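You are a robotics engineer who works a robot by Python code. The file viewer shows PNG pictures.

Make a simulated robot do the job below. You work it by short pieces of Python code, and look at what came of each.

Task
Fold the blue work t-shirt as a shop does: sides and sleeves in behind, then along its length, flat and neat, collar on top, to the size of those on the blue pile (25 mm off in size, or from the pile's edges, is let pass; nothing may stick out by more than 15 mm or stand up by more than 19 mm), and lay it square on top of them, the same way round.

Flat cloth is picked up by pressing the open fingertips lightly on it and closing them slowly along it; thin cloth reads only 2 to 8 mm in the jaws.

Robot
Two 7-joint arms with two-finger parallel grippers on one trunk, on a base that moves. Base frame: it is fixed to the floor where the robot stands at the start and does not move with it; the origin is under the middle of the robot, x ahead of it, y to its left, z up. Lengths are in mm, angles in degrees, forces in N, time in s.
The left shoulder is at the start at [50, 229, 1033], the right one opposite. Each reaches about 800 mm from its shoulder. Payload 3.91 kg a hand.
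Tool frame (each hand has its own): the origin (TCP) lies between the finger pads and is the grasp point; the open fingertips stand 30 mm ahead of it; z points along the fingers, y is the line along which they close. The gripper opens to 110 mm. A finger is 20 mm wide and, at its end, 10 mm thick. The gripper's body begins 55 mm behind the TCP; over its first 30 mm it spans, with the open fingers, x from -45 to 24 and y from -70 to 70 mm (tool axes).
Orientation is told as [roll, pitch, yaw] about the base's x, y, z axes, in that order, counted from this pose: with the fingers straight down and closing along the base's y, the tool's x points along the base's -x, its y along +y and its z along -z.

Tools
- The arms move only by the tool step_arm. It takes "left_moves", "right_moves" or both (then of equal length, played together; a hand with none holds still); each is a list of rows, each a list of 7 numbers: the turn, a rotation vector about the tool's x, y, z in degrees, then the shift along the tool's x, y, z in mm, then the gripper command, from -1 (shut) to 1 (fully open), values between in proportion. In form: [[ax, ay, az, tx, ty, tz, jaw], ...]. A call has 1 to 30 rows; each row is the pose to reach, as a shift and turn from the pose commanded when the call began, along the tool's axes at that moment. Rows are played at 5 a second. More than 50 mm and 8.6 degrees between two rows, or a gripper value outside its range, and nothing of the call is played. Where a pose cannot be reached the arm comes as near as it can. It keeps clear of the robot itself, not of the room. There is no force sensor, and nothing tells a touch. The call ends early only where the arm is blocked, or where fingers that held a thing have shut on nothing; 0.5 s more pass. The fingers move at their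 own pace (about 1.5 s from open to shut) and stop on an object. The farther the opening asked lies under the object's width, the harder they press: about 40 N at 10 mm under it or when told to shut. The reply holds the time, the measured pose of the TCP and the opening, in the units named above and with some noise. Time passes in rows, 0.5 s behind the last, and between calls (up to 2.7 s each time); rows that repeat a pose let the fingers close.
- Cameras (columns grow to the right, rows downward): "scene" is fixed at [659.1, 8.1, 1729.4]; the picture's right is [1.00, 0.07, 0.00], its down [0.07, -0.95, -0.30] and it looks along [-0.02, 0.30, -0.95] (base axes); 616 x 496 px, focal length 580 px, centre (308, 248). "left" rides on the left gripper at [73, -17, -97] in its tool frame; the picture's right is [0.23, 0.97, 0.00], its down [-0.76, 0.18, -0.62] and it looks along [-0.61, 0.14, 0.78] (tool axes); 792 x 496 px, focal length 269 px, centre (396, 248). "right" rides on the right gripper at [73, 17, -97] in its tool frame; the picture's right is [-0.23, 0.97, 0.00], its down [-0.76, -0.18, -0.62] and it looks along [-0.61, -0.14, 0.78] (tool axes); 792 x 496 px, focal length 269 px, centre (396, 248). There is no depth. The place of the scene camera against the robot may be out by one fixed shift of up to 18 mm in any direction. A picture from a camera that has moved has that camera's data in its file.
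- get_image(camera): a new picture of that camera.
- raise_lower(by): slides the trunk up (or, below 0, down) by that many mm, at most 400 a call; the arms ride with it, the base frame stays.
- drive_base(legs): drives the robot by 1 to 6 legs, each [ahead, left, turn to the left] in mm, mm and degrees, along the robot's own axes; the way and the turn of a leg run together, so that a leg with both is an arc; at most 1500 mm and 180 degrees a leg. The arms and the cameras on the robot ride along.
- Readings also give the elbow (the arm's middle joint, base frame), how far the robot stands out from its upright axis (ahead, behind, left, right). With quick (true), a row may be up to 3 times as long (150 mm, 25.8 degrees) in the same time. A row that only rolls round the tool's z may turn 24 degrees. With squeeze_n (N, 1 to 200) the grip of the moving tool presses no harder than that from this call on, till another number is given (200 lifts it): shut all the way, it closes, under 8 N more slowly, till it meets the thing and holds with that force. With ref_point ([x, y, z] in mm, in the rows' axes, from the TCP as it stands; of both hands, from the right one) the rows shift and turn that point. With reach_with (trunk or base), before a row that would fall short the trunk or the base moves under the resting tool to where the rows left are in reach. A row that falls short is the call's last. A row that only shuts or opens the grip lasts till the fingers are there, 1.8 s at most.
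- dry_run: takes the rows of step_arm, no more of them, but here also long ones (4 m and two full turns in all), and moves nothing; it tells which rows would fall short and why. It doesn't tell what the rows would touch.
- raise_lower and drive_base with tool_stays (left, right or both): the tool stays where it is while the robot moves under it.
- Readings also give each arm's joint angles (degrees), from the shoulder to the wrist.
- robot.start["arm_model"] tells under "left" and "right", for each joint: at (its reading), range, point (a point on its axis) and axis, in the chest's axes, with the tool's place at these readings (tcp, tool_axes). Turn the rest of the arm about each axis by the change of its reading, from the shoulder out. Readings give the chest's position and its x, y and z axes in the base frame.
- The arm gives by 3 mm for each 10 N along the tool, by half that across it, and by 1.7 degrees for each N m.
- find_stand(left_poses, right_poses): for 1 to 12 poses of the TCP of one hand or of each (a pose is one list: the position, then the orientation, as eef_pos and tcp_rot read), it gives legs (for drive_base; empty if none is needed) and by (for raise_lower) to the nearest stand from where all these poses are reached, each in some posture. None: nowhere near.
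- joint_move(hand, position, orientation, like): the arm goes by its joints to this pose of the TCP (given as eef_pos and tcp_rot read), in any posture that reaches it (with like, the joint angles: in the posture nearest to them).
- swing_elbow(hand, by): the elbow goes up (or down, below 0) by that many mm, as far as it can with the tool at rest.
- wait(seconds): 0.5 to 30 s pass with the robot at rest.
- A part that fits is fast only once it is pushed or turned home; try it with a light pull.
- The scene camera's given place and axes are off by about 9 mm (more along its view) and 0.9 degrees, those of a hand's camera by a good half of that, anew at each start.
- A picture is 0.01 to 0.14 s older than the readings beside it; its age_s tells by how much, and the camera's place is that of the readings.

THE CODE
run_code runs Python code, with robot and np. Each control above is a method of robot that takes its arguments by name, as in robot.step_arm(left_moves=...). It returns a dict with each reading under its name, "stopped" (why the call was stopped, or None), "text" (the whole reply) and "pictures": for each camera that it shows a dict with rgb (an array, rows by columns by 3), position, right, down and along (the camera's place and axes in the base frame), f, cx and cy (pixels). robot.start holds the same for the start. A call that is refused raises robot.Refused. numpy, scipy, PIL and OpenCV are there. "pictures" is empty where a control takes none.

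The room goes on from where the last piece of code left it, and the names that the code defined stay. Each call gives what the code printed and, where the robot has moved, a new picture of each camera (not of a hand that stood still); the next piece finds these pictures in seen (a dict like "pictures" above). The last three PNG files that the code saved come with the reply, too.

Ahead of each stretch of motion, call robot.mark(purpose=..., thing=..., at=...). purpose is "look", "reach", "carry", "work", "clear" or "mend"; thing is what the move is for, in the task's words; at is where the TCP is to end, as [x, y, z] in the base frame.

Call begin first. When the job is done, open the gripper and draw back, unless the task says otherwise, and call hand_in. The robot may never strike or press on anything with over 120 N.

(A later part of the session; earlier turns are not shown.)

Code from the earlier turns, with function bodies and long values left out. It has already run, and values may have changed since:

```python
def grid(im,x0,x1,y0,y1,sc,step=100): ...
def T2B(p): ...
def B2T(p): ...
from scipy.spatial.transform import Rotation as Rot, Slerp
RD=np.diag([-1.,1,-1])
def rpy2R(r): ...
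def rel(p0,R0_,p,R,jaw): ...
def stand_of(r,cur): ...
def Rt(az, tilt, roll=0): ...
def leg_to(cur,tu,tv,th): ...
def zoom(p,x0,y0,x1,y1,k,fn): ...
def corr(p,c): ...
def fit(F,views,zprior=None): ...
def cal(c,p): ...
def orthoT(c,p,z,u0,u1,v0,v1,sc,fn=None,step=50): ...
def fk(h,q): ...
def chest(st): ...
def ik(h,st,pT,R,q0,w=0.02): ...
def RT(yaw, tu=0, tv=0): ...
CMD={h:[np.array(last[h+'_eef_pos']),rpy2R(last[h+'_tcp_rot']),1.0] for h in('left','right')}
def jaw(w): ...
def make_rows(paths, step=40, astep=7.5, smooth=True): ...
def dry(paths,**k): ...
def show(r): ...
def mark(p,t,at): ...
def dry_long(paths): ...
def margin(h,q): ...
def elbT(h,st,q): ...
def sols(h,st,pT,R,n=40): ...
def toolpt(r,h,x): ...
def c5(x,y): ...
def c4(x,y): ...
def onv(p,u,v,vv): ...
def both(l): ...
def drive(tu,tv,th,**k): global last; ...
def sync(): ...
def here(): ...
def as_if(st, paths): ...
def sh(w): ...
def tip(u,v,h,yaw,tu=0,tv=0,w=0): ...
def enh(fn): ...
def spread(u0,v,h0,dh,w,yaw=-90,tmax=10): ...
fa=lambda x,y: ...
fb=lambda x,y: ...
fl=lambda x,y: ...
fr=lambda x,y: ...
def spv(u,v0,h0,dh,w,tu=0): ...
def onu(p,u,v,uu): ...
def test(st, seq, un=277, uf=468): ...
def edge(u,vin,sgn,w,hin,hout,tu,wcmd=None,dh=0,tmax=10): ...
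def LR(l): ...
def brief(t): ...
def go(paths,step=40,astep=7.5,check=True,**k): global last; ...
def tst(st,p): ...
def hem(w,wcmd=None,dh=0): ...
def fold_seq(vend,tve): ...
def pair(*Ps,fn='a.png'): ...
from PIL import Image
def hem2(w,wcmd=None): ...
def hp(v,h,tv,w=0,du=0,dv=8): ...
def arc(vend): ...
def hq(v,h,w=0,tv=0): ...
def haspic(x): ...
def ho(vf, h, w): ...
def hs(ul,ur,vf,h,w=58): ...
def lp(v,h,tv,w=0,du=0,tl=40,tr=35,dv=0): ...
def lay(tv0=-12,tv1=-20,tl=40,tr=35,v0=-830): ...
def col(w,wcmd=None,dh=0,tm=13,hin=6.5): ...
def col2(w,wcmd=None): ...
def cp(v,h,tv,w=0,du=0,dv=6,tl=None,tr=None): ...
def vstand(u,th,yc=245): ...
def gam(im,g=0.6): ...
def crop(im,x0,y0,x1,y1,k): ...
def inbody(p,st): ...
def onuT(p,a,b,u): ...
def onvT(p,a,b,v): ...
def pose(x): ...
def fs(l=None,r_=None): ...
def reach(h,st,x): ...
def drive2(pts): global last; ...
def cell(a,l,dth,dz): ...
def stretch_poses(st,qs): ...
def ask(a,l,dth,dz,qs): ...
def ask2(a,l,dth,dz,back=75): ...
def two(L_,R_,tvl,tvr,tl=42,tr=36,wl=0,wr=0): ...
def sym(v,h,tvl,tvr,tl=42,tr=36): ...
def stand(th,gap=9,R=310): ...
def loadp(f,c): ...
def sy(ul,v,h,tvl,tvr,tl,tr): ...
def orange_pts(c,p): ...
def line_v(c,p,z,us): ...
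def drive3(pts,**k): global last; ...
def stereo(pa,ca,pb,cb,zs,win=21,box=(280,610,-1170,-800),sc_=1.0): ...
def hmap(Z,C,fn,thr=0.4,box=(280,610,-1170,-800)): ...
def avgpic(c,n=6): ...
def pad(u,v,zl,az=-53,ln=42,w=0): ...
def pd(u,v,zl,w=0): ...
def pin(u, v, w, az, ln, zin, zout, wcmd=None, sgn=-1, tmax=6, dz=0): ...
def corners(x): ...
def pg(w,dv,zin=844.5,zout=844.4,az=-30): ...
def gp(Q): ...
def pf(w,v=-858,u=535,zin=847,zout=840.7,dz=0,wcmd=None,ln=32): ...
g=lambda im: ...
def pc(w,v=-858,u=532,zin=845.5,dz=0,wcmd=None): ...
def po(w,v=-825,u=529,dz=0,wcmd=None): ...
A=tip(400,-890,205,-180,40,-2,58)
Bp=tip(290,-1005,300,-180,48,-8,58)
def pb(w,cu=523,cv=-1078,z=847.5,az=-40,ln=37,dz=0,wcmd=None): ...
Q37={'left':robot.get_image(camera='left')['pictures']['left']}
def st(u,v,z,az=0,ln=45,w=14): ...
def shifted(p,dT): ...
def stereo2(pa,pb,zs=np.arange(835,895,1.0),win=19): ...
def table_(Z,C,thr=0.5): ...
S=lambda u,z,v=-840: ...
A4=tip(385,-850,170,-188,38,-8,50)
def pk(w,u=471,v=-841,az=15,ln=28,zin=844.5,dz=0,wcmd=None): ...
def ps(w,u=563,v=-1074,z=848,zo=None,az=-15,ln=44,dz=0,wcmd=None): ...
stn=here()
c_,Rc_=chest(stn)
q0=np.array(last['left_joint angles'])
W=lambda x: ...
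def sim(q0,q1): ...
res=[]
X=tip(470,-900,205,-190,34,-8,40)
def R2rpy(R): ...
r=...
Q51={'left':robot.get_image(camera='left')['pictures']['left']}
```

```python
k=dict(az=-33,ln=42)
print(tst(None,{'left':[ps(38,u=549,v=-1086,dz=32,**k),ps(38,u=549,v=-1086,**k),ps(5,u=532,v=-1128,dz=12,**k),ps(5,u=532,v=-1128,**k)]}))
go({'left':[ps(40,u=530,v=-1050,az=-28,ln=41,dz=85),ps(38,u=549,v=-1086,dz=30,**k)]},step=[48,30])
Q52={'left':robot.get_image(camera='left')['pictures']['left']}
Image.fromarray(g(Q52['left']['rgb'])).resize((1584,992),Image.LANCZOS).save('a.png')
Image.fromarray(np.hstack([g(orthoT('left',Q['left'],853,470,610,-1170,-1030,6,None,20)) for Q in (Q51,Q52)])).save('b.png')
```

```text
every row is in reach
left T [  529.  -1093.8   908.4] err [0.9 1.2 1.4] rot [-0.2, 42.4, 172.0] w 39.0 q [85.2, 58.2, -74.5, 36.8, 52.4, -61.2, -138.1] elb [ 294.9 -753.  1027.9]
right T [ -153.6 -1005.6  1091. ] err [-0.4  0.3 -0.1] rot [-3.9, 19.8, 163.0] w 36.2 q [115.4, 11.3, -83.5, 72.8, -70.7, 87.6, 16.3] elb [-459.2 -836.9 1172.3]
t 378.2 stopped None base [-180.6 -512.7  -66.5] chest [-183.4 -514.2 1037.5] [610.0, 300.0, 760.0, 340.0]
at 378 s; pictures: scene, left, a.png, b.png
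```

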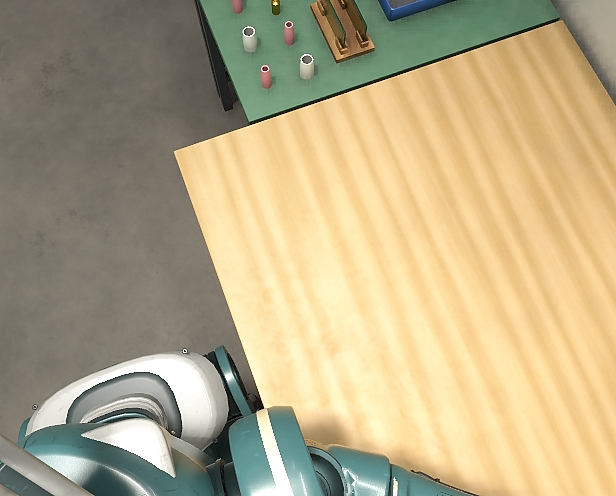

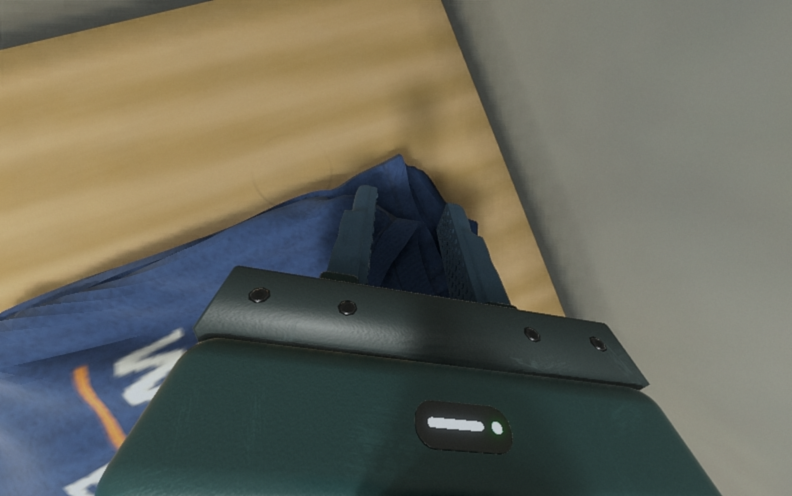

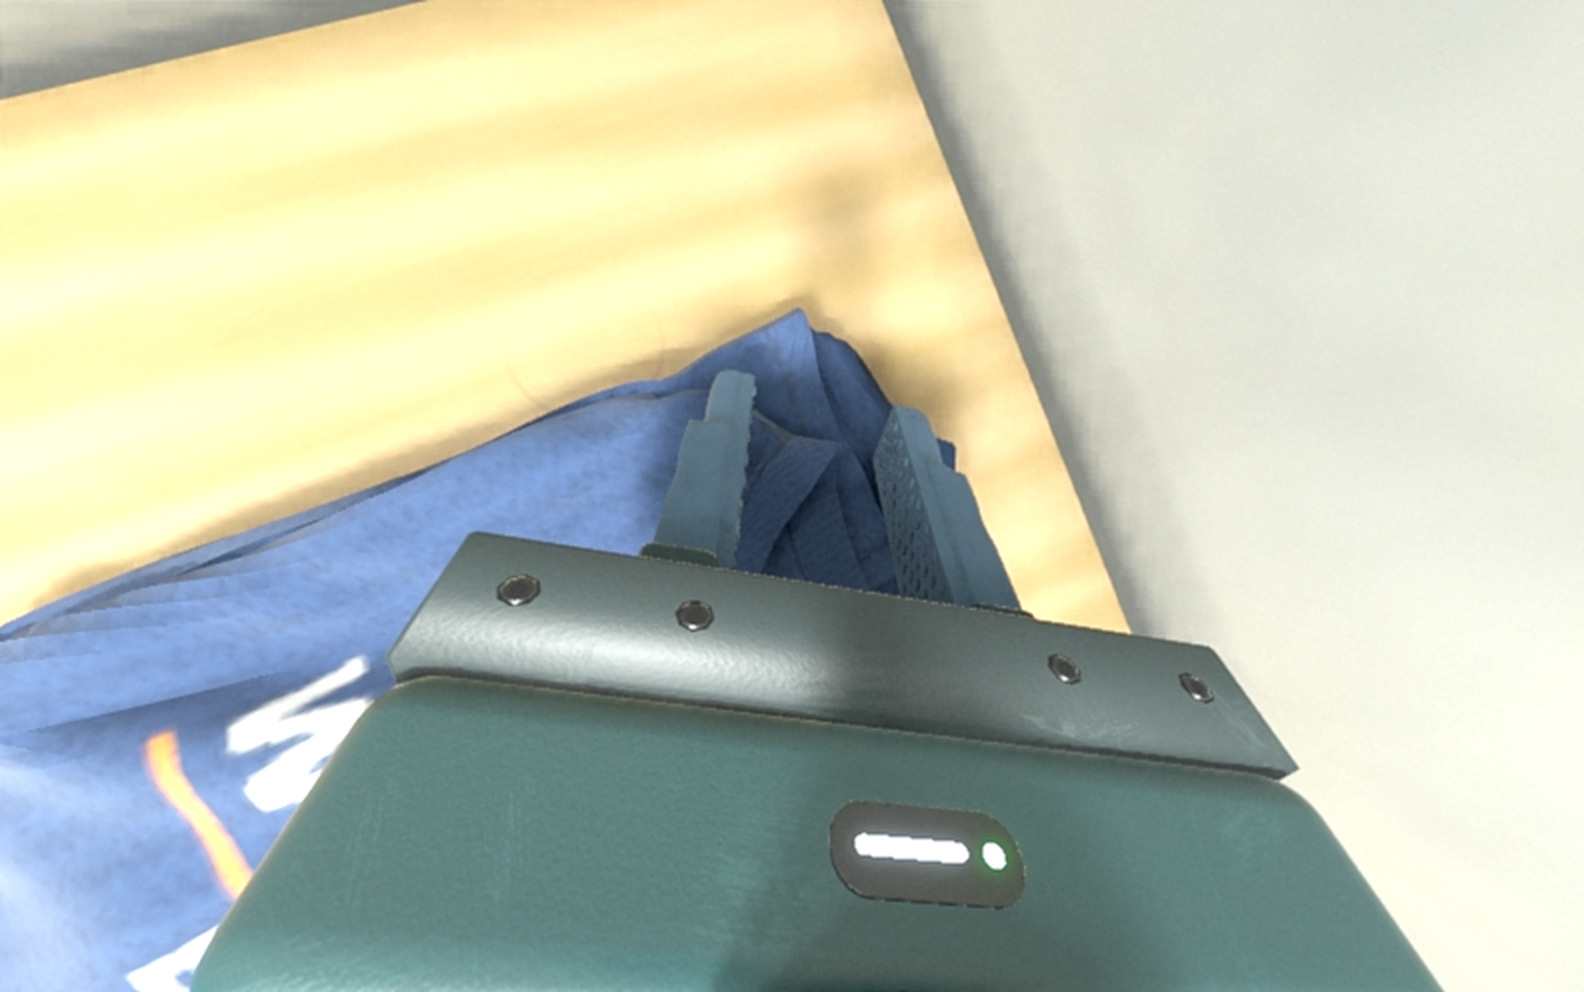

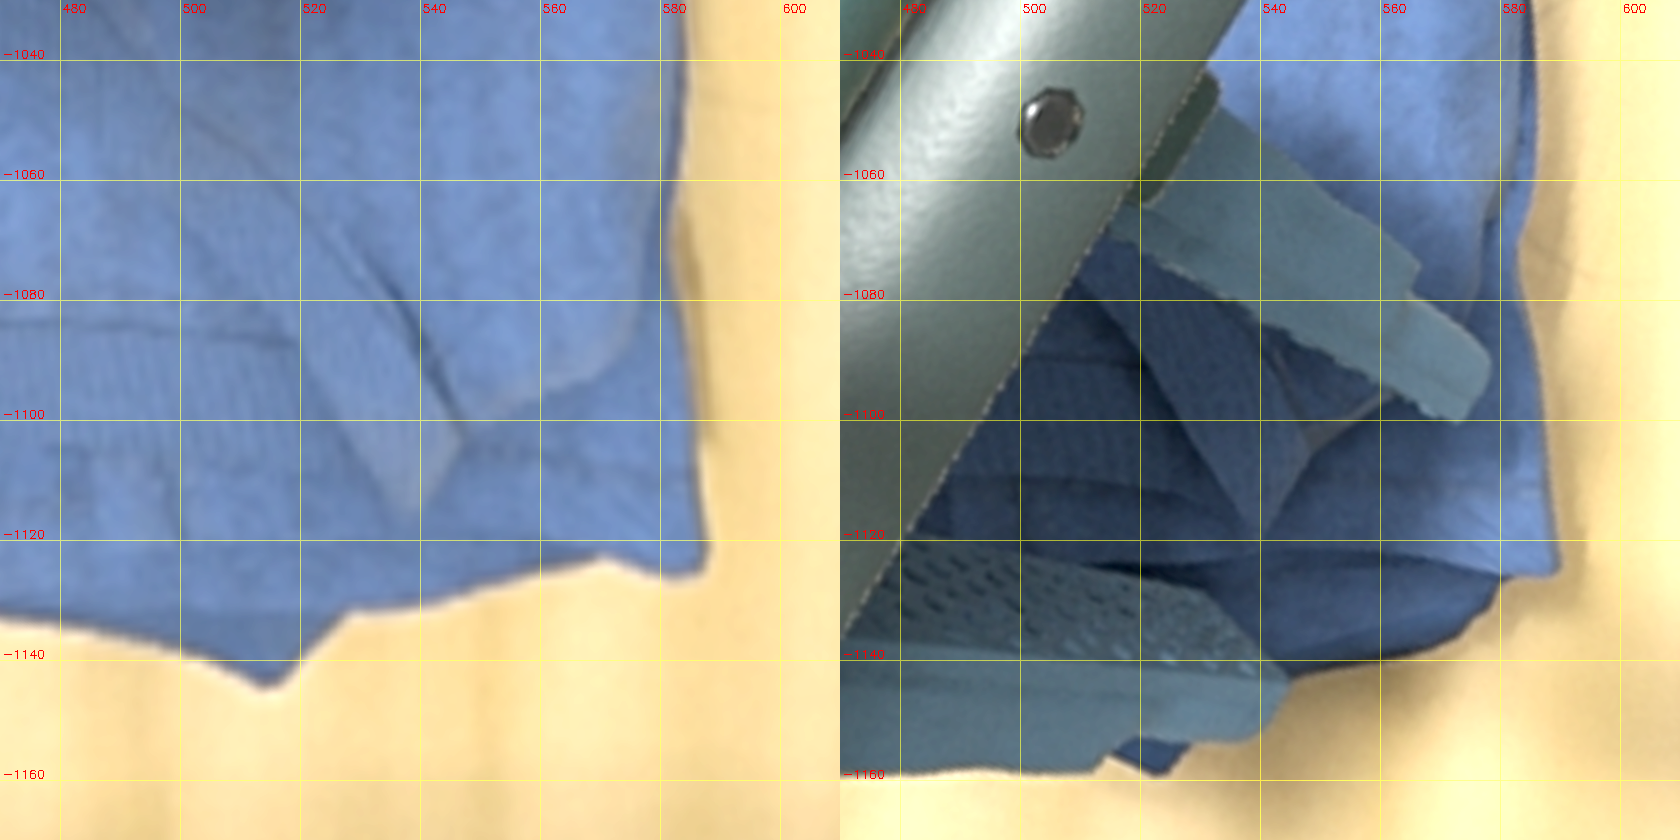

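```python
def pt(w,cu=539,cv=-1101,z=847,dz=0,wcmd=None): return pb(w,cu=cu,cv=cv,z=z,az=-33,ln=42,dz=dz,wcmd=wcmd)
go({'left':[pt(38,dz=9),pt(38)]},step=[24,5])
Q53={'left':robot.get_image(camera='left')['pictures']['left']}
go({'left':[pt(w,cu=539+0.5*s,cv=-1101+0.85*s) for w,s in ((31,1.2),(24,2.4),(17,3.6),(10,4.8))]+[pt(4,cu=542,cv=-1096,wcmd=0),pt(4,cu=542,cv=-1096,wcmd=0)]},squeeze_n=20)
Q54={'left':robot.get_image(camera='left')['pictures']['left']}
Image.fromarray(np.hstack([g(np.array(crop(Q['left']['rgb'],290,90,550,310,3))) for Q in (Q53,Q54)])).save('a.png')
```

```text
left T [  529.5 -1093.2   878.2] err [1.1 0.9 2.2] rot [-0.4, 42.4, 171.9] w 38.0 q [82.4, 58.2, -77.6, 36.4, 54.7, -57.3, -135.8] elb [ 294.5 -751.5 1019. ]
right T [ -153.5 -1005.5  1090.9] err [-0.4  0.4 -0.2] rot [-3.9, 19.8, 163.0] w 36.2 q [115.3, 11.4, -83.5, 72.9, -70.8, 87.5, 16.3] elb [-460.1 -836.4 1172.1]
t 379.3 stopped None base [-180.6 -512.7  -66.5] chest [-183.2 -514.3 1038.4] [600.0, 300.0, 760.0, 340.0]
left T [  532.3 -1088.7   877.8] err [0.9 0.5 1.8] rot [-0.5, 42.3, 171.8] w 2.8 q [82.1, 59.3, -77.5, 37.6, 54.7, -57.6, -135.8] elb [ 297.5 -747.5 1019. ]
right T [ -153.6 -1005.7  1091. ] err [-0.5  0.2 -0.1] rot [-3.9, 19.8, 163.0] w 36.2 q [115.3, 11.4, -83.5, 72.9, -70.7, 87.5, 16.3] elb [-460.1 -836.4 1172.1]
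t 381.0 stopped None base [-180.6 -512.7  -66.5] chest [-183.2 -514.2 1038.4] [600.0, 300.0, 750.0, 340.0]
at 381 s; pictures: scene, left, a.png
```

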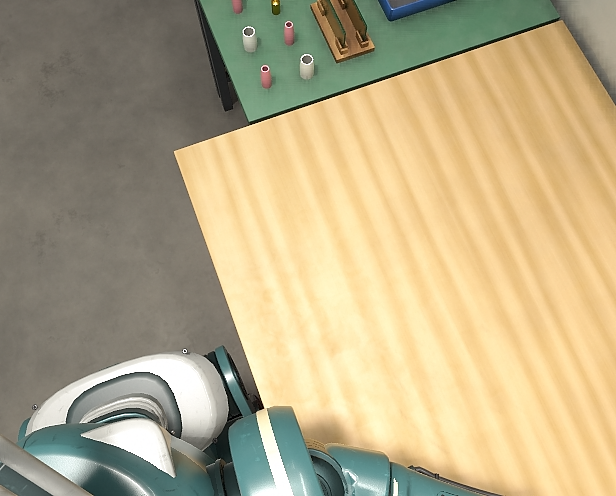

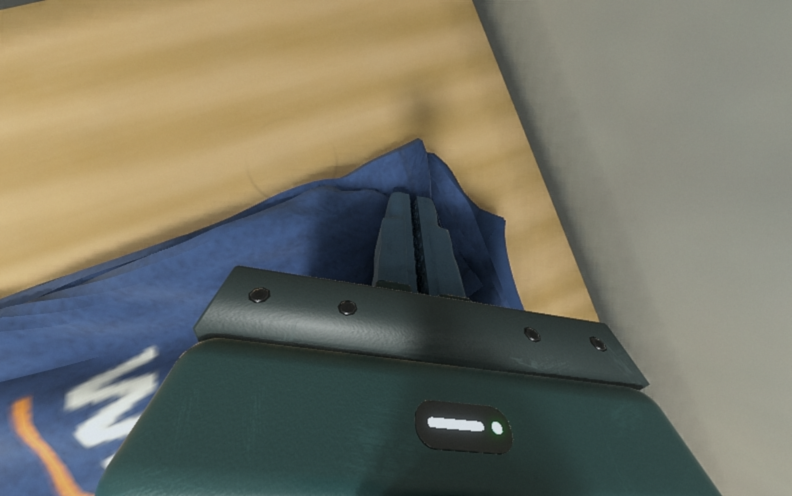

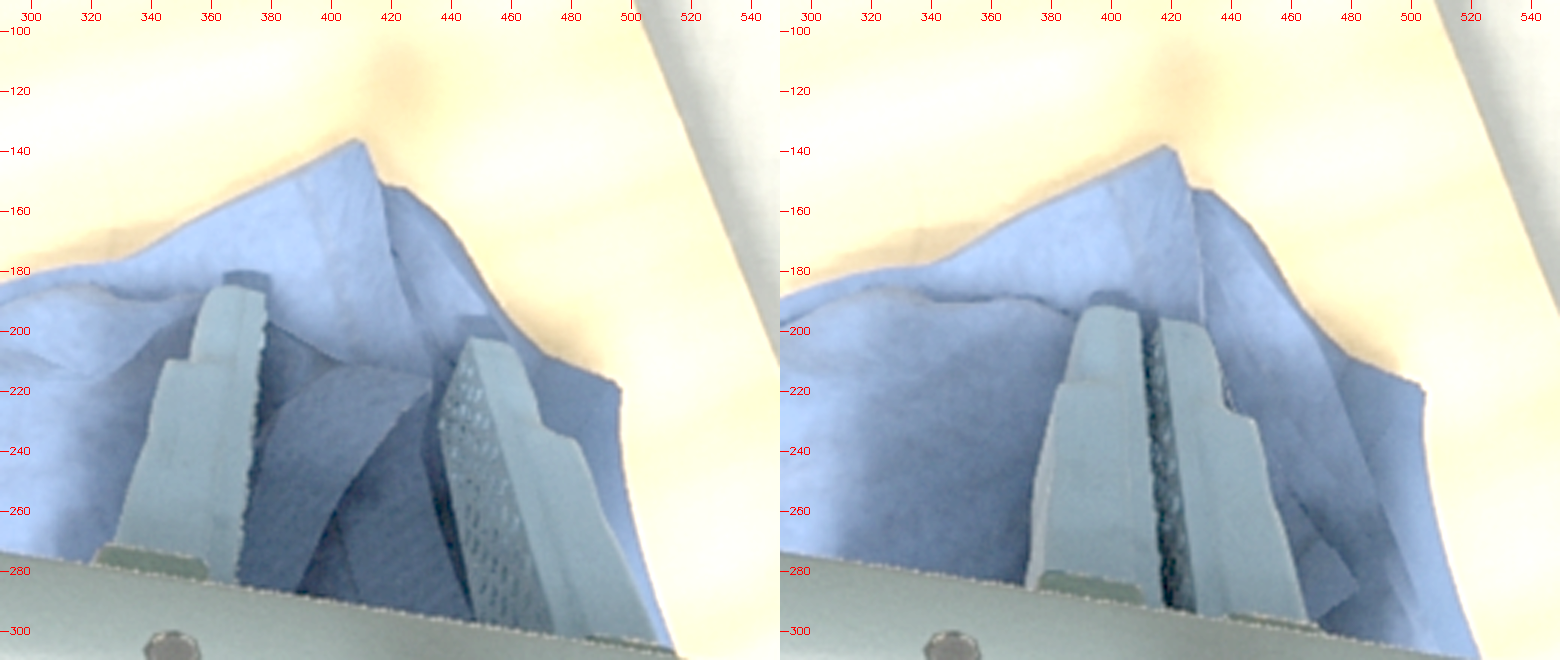

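```python
mark('mend','collar of the blue work t-shirt',pt(4,cu=530,cv=-1126,dz=5)[0])
go({'left':[pt(4,cu=541,cv=-1098,dz=12,wcmd=0),pt(4,cu=533,cv=-1118,dz=14,wcmd=0)]},step=7)
Q55={'left':robot.get_image(camera='left')['pictures']['left']}
Image.fromarray(g(Q55['left']['rgb'])).resize((1584,992),Image.LANCZOS).save('a.png')
ims=[g(orthoT('left',Q['left'],856,400,620,-1180,-820,2.6,None,20)) for Q in (Q52,Q54,Q55)]
Image.fromarray(np.hstack(ims)).save('b.png')
```

```text
left T [  523.1 -1110.    891.3] err [0.7 1.2 1.3] rot [0.1, 42.4, 172.2] w 2.2 q [84.9, 53.4, -76.6, 29.5, 54.1, -57.5, -138.8] elb [ 278.1 -772.5 1025.2]
right T [ -153.6 -1005.8  1090.9] err [-0.4  0.1 -0.2] rot [-3.9, 19.8, 163.0] w 36.2 q [115.3, 11.4, -83.5, 72.9, -70.7, 87.5, 16.3] elb [-460.1 -836.4 1172.1]
t 382.7 stopped None base [-180.6 -512.7  -66.5] chest [-183.  -514.3 1038.4] [620.0, 300.0, 740.0, 340.0]
at 383 s; pictures: scene, left, a.png, b.png
```

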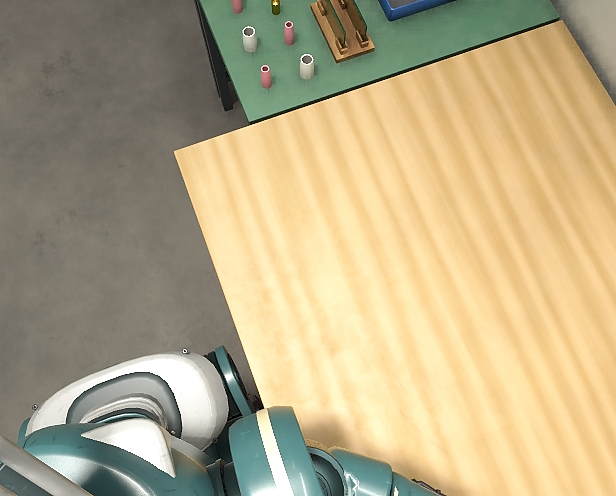

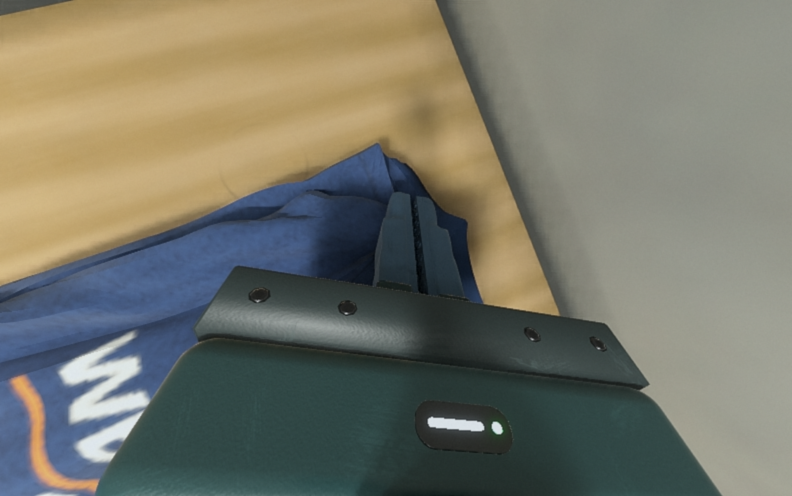

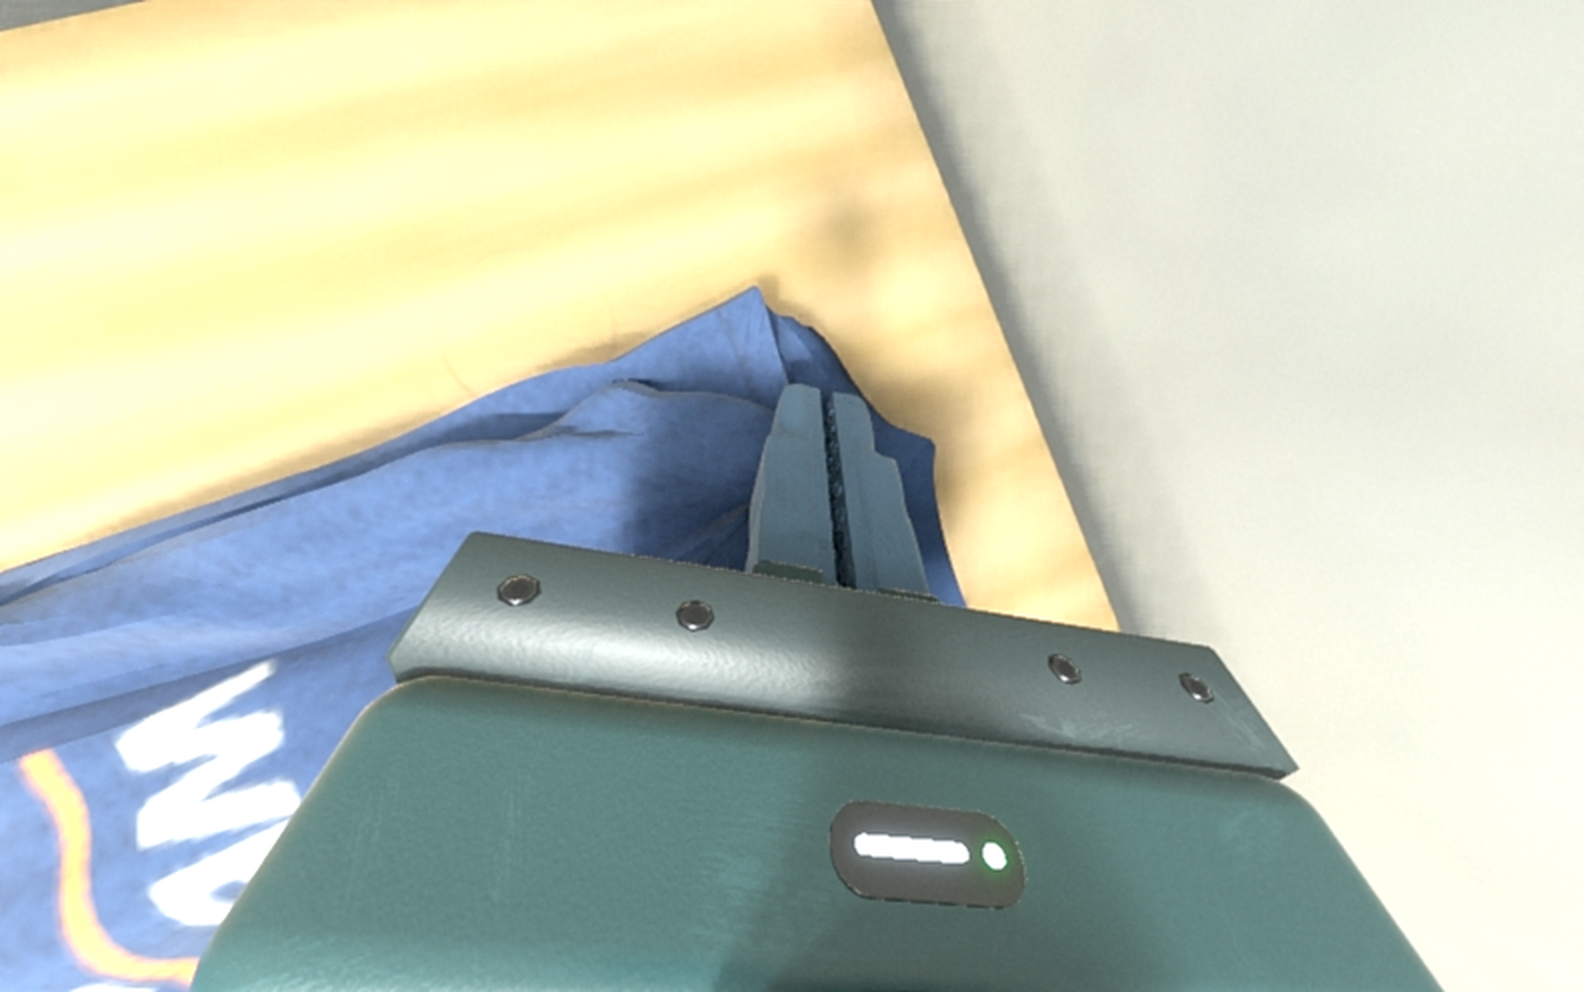

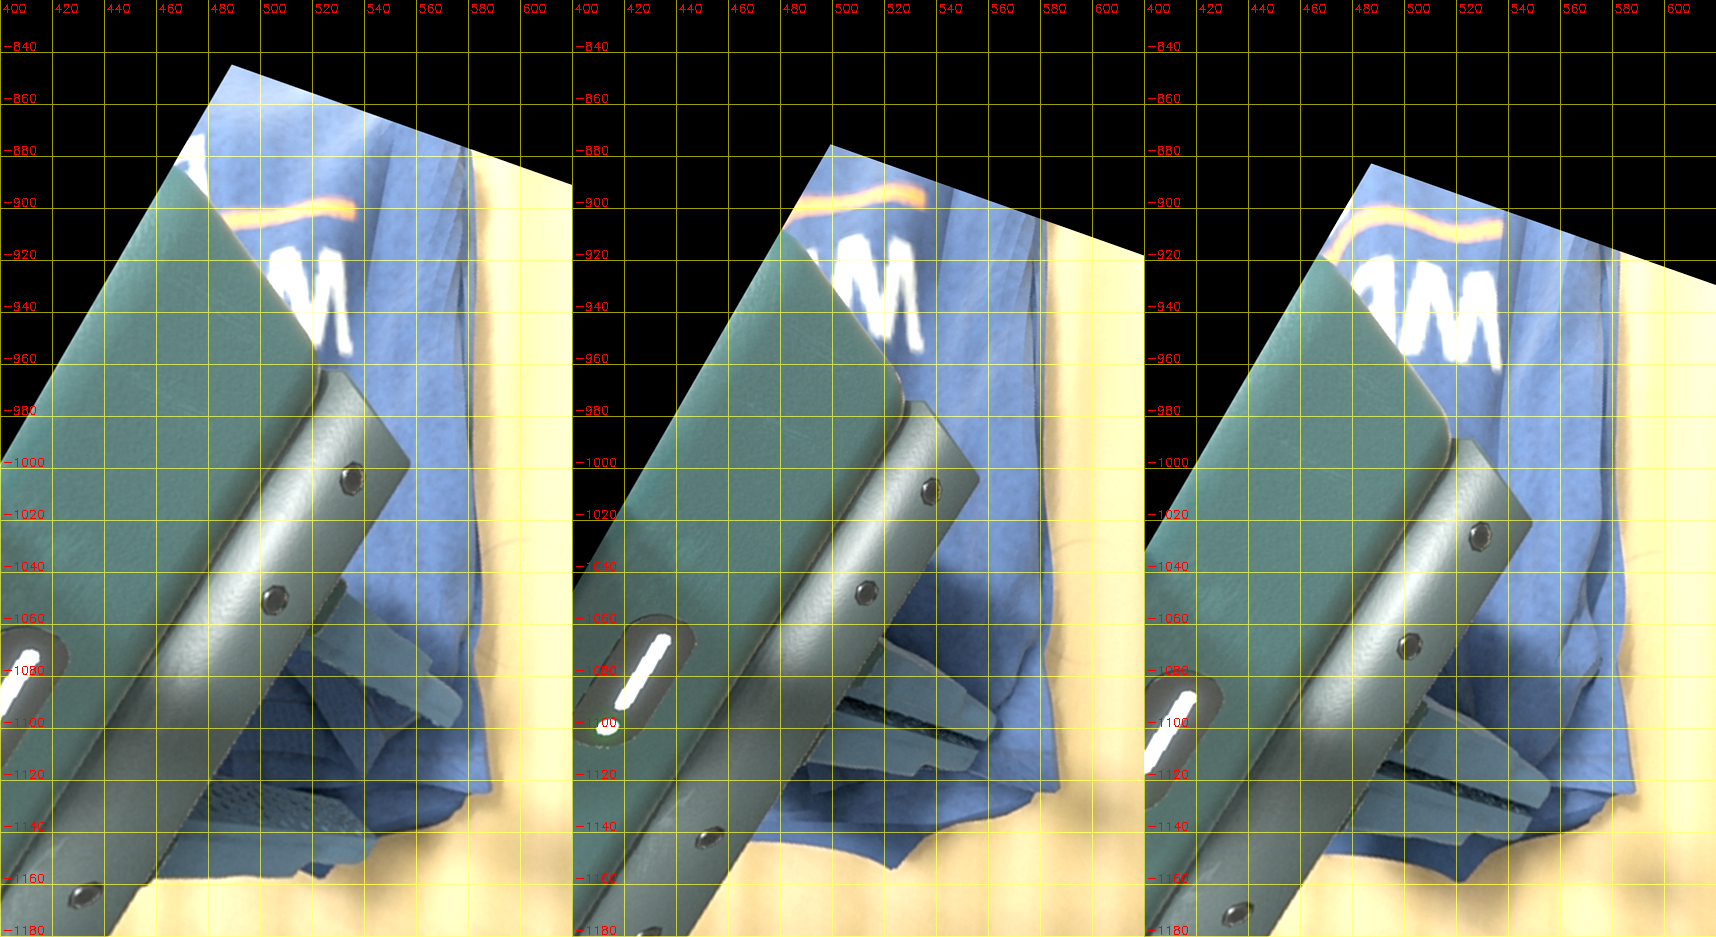

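```python
k=dict(cu=530,cv=-1136)
go({'left':[pt(4,dz=12,wcmd=0,**k),pt(4,dz=3,wcmd=0,**k)]},step=6)
Q56={'left':robot.get_image(camera='left')['pictures']['left']}
Image.fromarray(g(Q56['left']['rgb'])).resize((1584,992),Image.LANCZOS).save('a.png')
ims=[g(orthoT('left',Q['left'],856,400,620,-1180,-820,2.6,None,20)) for Q in (Q55,Q56,Q37)]
Image.fromarray(np.hstack(ims)).save('b.png')
```

```text
Traceback (most recent call last):
  File "code199", line 2, in <module>
    go({'left':[pt(4,dz=12,wcmd=0,**k),pt(4,dz=3,wcmd=0,**k)]},step=6)
    ~~^^^^^^^^^^^^^^^^^^^^^^^^^^^^^^^^^^^^^^^^^^^^^^^^^^^^^^^^^^^^^^^^
  File "code63", line 10, in go
    if 'every row' not in t: raise RuntimeError(t)
                             ^^^^^^^^^^^^^^^^^^^^^
RuntimeError: left hand would fall short: row 4, 5 (row 4: the arm is stretched; short by 3.0 mm and 0.0 degrees; no clear posture reaches the last pose from here; it does with the base 100.0 mm ahead and 0.0 to the left; with reach_with the robot looks for a place from which the rows are in reach)
at 383 s; pictures: scene
```

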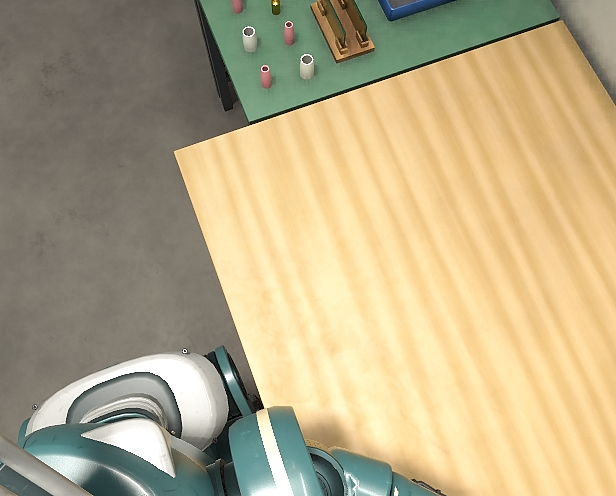

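```python
def pt2(w,cu=530,cv=-1136,z=847,dz=0,wcmd=None): return pb(w,cu=cu,cv=cv,z=z,az=-35,ln=46,dz=dz,wcmd=wcmd)
go({'left':[pt2(4,dz=12,wcmd=0),pt2(4,dz=3,wcmd=0)]},step=6)
Q56={'left':robot.get_image(camera='left')['pictures']['left']}
Image.fromarray(g(Q56['left']['rgb'])).resize((1584,992),Image.LANCZOS).save('a.png')
ims=[g(orthoT('left',Q['left'],856,400,620,-1180,-820,2.6,None,20)) for Q in (Q55,Q56,Q37)]
Image.fromarray(np.hstack(ims)).save('b.png')
```

```text
left T [  519.1 -1126.6   879.6] err [1.1 1.  1.6] rot [0.0, 46.2, 169.9] w 2.2 q [82.7, 51.6, -76.8, 28.1, 52.2, -51.9, -137.7] elb [ 271.3 -779.5 1017. ]
right T [ -153.6 -1005.8  1090.9] err [-0.4  0.1 -0.2] rot [-3.9, 19.8, 163.0] w 36.2 q [115.3, 11.4, -83.5, 72.9, -70.7, 87.5, 16.3] elb [-460.1 -836.4 1172.1]
t 384.3 stopped None base [-180.6 -512.7  -66.5] chest [-183.  -514.3 1038.4] [630.0, 300.0, 740.0, 340.0]
at 385 s; pictures: scene, left, a.png, b.png
```

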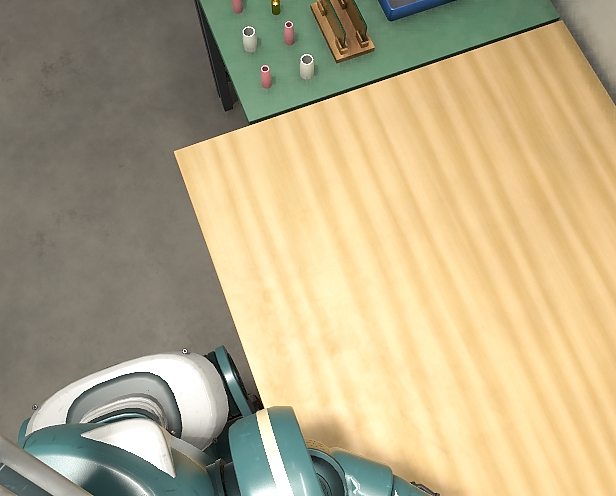

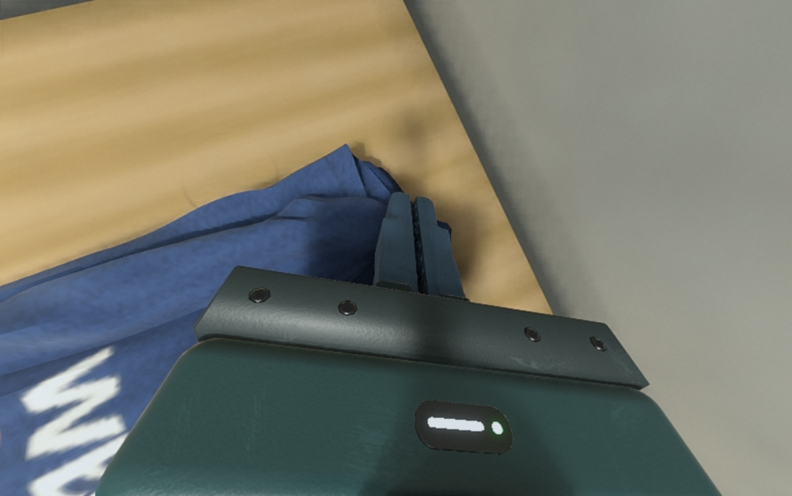

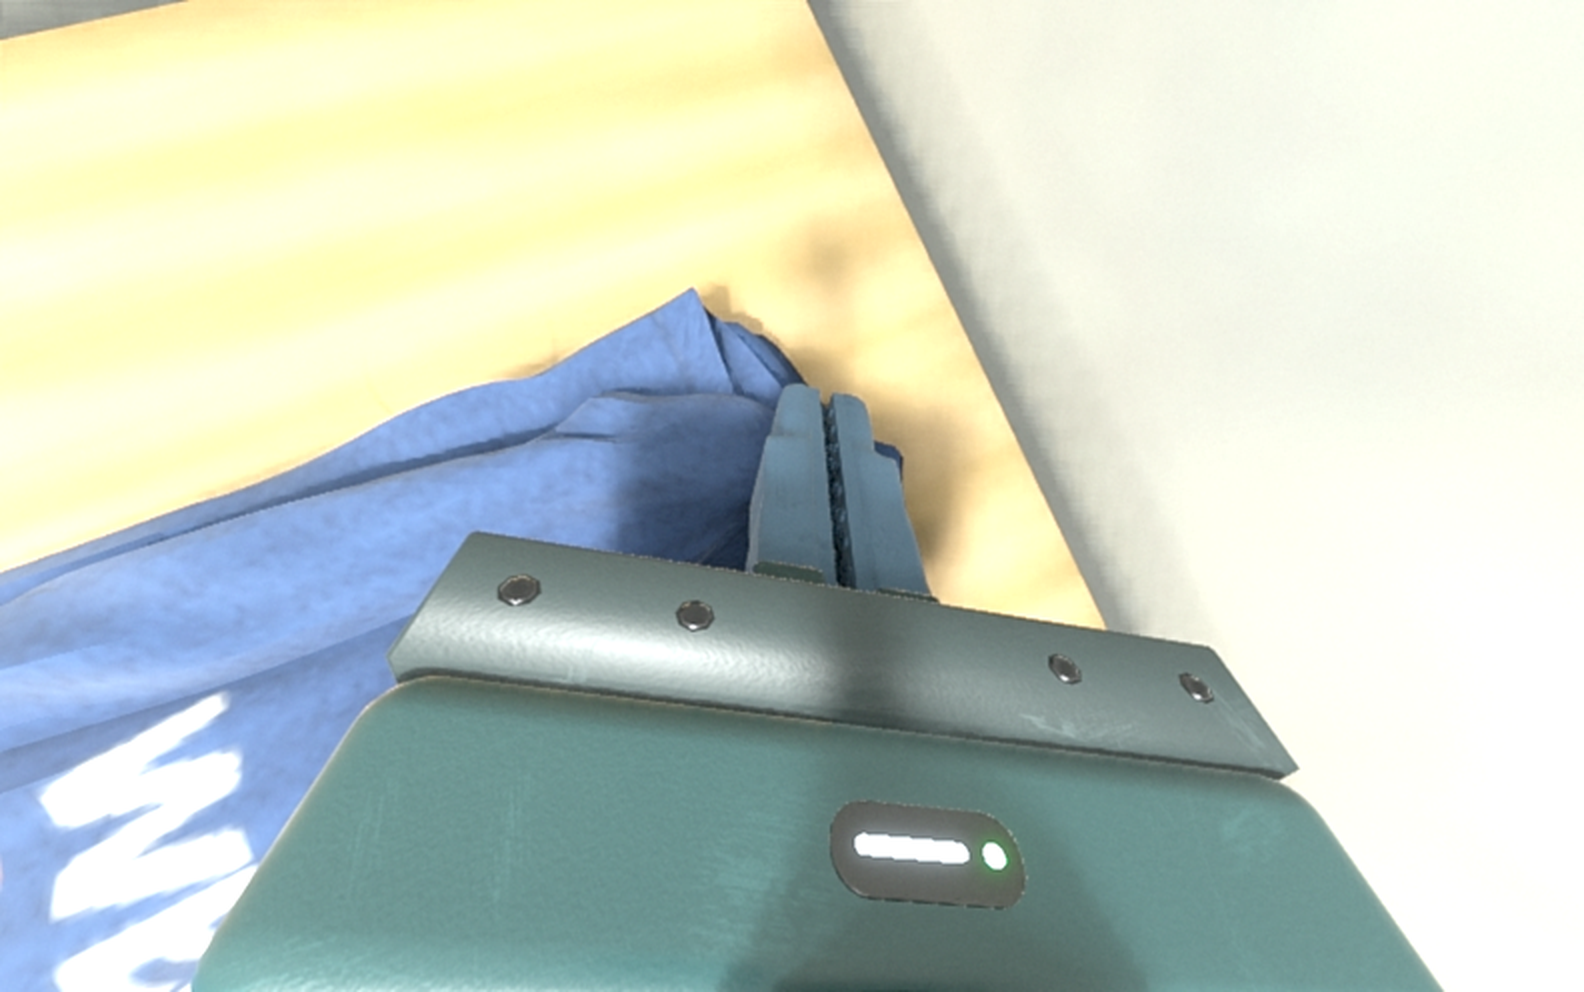

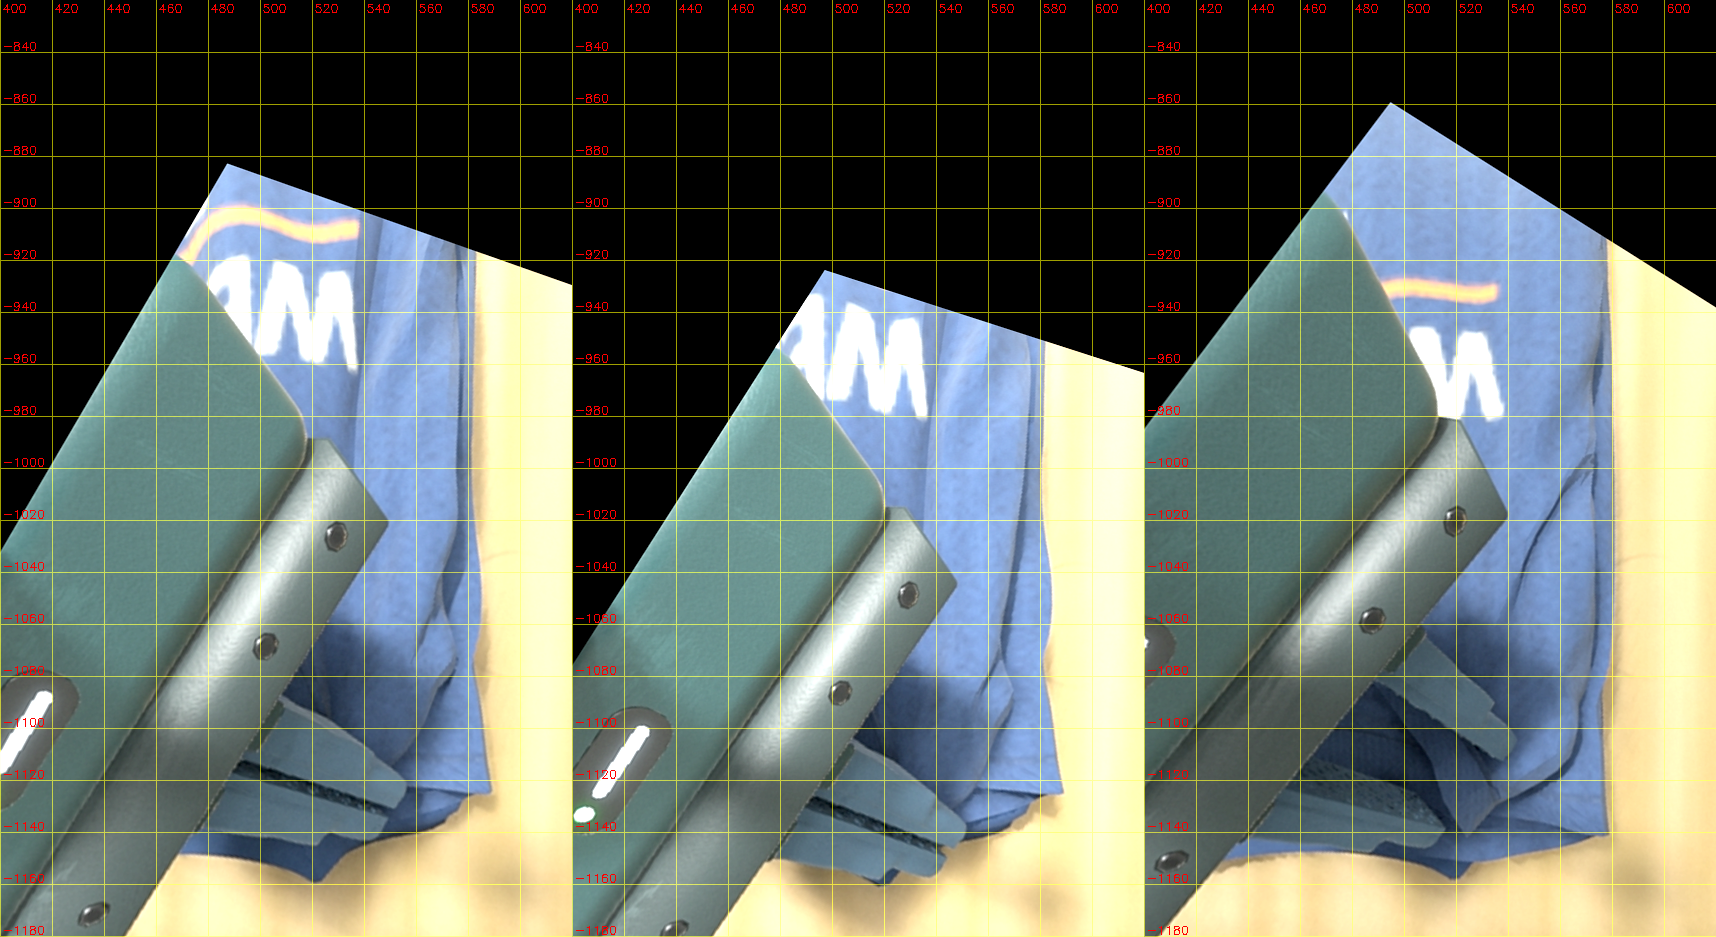

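```python
mark('clear','blue work t-shirt',Bp[0])
go({'left':[pt2(4,dz=5,wcmd=24),pt2(4,dz=8,wcmd=30),pt2(4,cu=527,cv=-1132,dz=45,wcmd=34),tip(450,-1010,215,-188,42,-10,58)]},step=[10,10,20,48])
Q57={'left':robot.get_image(camera='left')['pictures']['left']}
go({'left':[Bp]},step=48)
Q58={'left':robot.get_image(camera='left')['pictures']['left']}
Image.fromarray(Q57['left']['rgb']).resize((1584,992),Image.LANCZOS).save('a.png')
Image.fromarray(g(orthoT('left',Q58['left'],852,250,640,-1200,-770,2.5,None,50))).save('b.png')
Z,C=stereo2(Q57['left'],Q58['left'],np.arange(830,900,1.0));table_(Z,C);hmap(Z,C,'c.png')
```

```text
left T [  431.1 -1003.9  1041.5] err [1.1 1.4 1.4] rot [5.1, 43.3, -161.1] w 58.0 q [100.9, 69.7, -77.9, 77.3, 44.0, -103.1, -103.8] elb [ 326.8 -695.9 1064. ]
right T [ -153.3 -1006.   1090.8] err [-0.1 -0.  -0.3] rot [-3.9, 19.8, 163.0] w 36.2 q [115.5, 11.2, -83.4, 72.6, -70.6, 87.7, 16.2] elb [-458.9 -835.9 1170.9]
t 386.8 stopped None base [-180.6 -512.7  -66.5] chest [-183.2 -514.6 1036.6] [560.0, 300.0, 660.0, 330.0]
left T [  268.2 -1000.4  1123.4] err [0.5 0.9 0.4] rot [10.7, 48.1, -150.3] w 58.0 q [136.8, 51.1, -118.5, 87.9, 67.7, -115.0, -73.2] elb [ 272.5 -722.5 1181.9]
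right T [ -153.5 -1005.9  1090.8] err [-0.3  0.  -0.3] rot [-3.9, 19.8, 163.0] w 36.2 q [115.4, 11.3, -83.5, 72.7, -70.7, 87.6, 16.2] elb [-459.3 -837.  1171.1]
t 388.2 stopped None base [-180.5 -512.8  -66.5] chest [-183.4 -514.4 1037.1] [560.0, 300.0, 530.0, 340.0]
offset 0.0 0.57
     [320, 340, 360, 380, 400, 420, 440, 460, 480, 500, 520, 540, 560]
-840 [0, 893, 891, 890, 887, 859, 889, 867, 867, 865, 863, 863, 862]
-860 [834, 0, 0, 0, 0, 859, 863, 871, 871, 867, 864, 861, 859]
-880 [846, 0, 0, 0, 0, 856, 857, 869, 873, 870, 865, 863, 867]
-900 [858, 0, 0, 0, 0, 856, 852, 877, 873, 873, 867, 865, 870]
-920 [866, 876, 0, 843, 867, 857, 853, 853, 873, 873, 869, 868, 871]
-940 [0, 0, 0, 0, 0, 0, 847, 864, 855, 873, 868, 867, 0]
-960 [0, 0, 0, 0, 897, 890, 0, 0, 872, 870, 867, 863, 867]
-980 [0, 0, 0, 0, 0, 899, 0, 0, 0, 0, 865, 860, 867]
-1000 [0, 0, 0, 0, 0, 850, 848, 849, 0, 0, 879, 856, 861]
-1020 [858, 0, 0, 0, 0, 851, 847, 846, 847, 859, 877, 854, 858]
-1040 [865, 0, 0, 0, 853, 851, 846, 852, 846, 852, 876, 853, 0]
-1060 [872, 0, 0, 854, 851, 850, 890, 0, 0, 851, 859, 852, 0]
-1080 [880, 830, 0, 830, 0, 896, 849, 841, 840, 853, 856, 850, 855]
-1100 [0, 0, 0, 899, 0, 845, 851, 845, 841, 851, 893, 847, 859]
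-1120 [0, 0, 0, 843, 849, 842, 0, 899, 0, 845, 851, 855, 844]
at 388 s; pictures: scene, left, a.png, b.png, c.png
```

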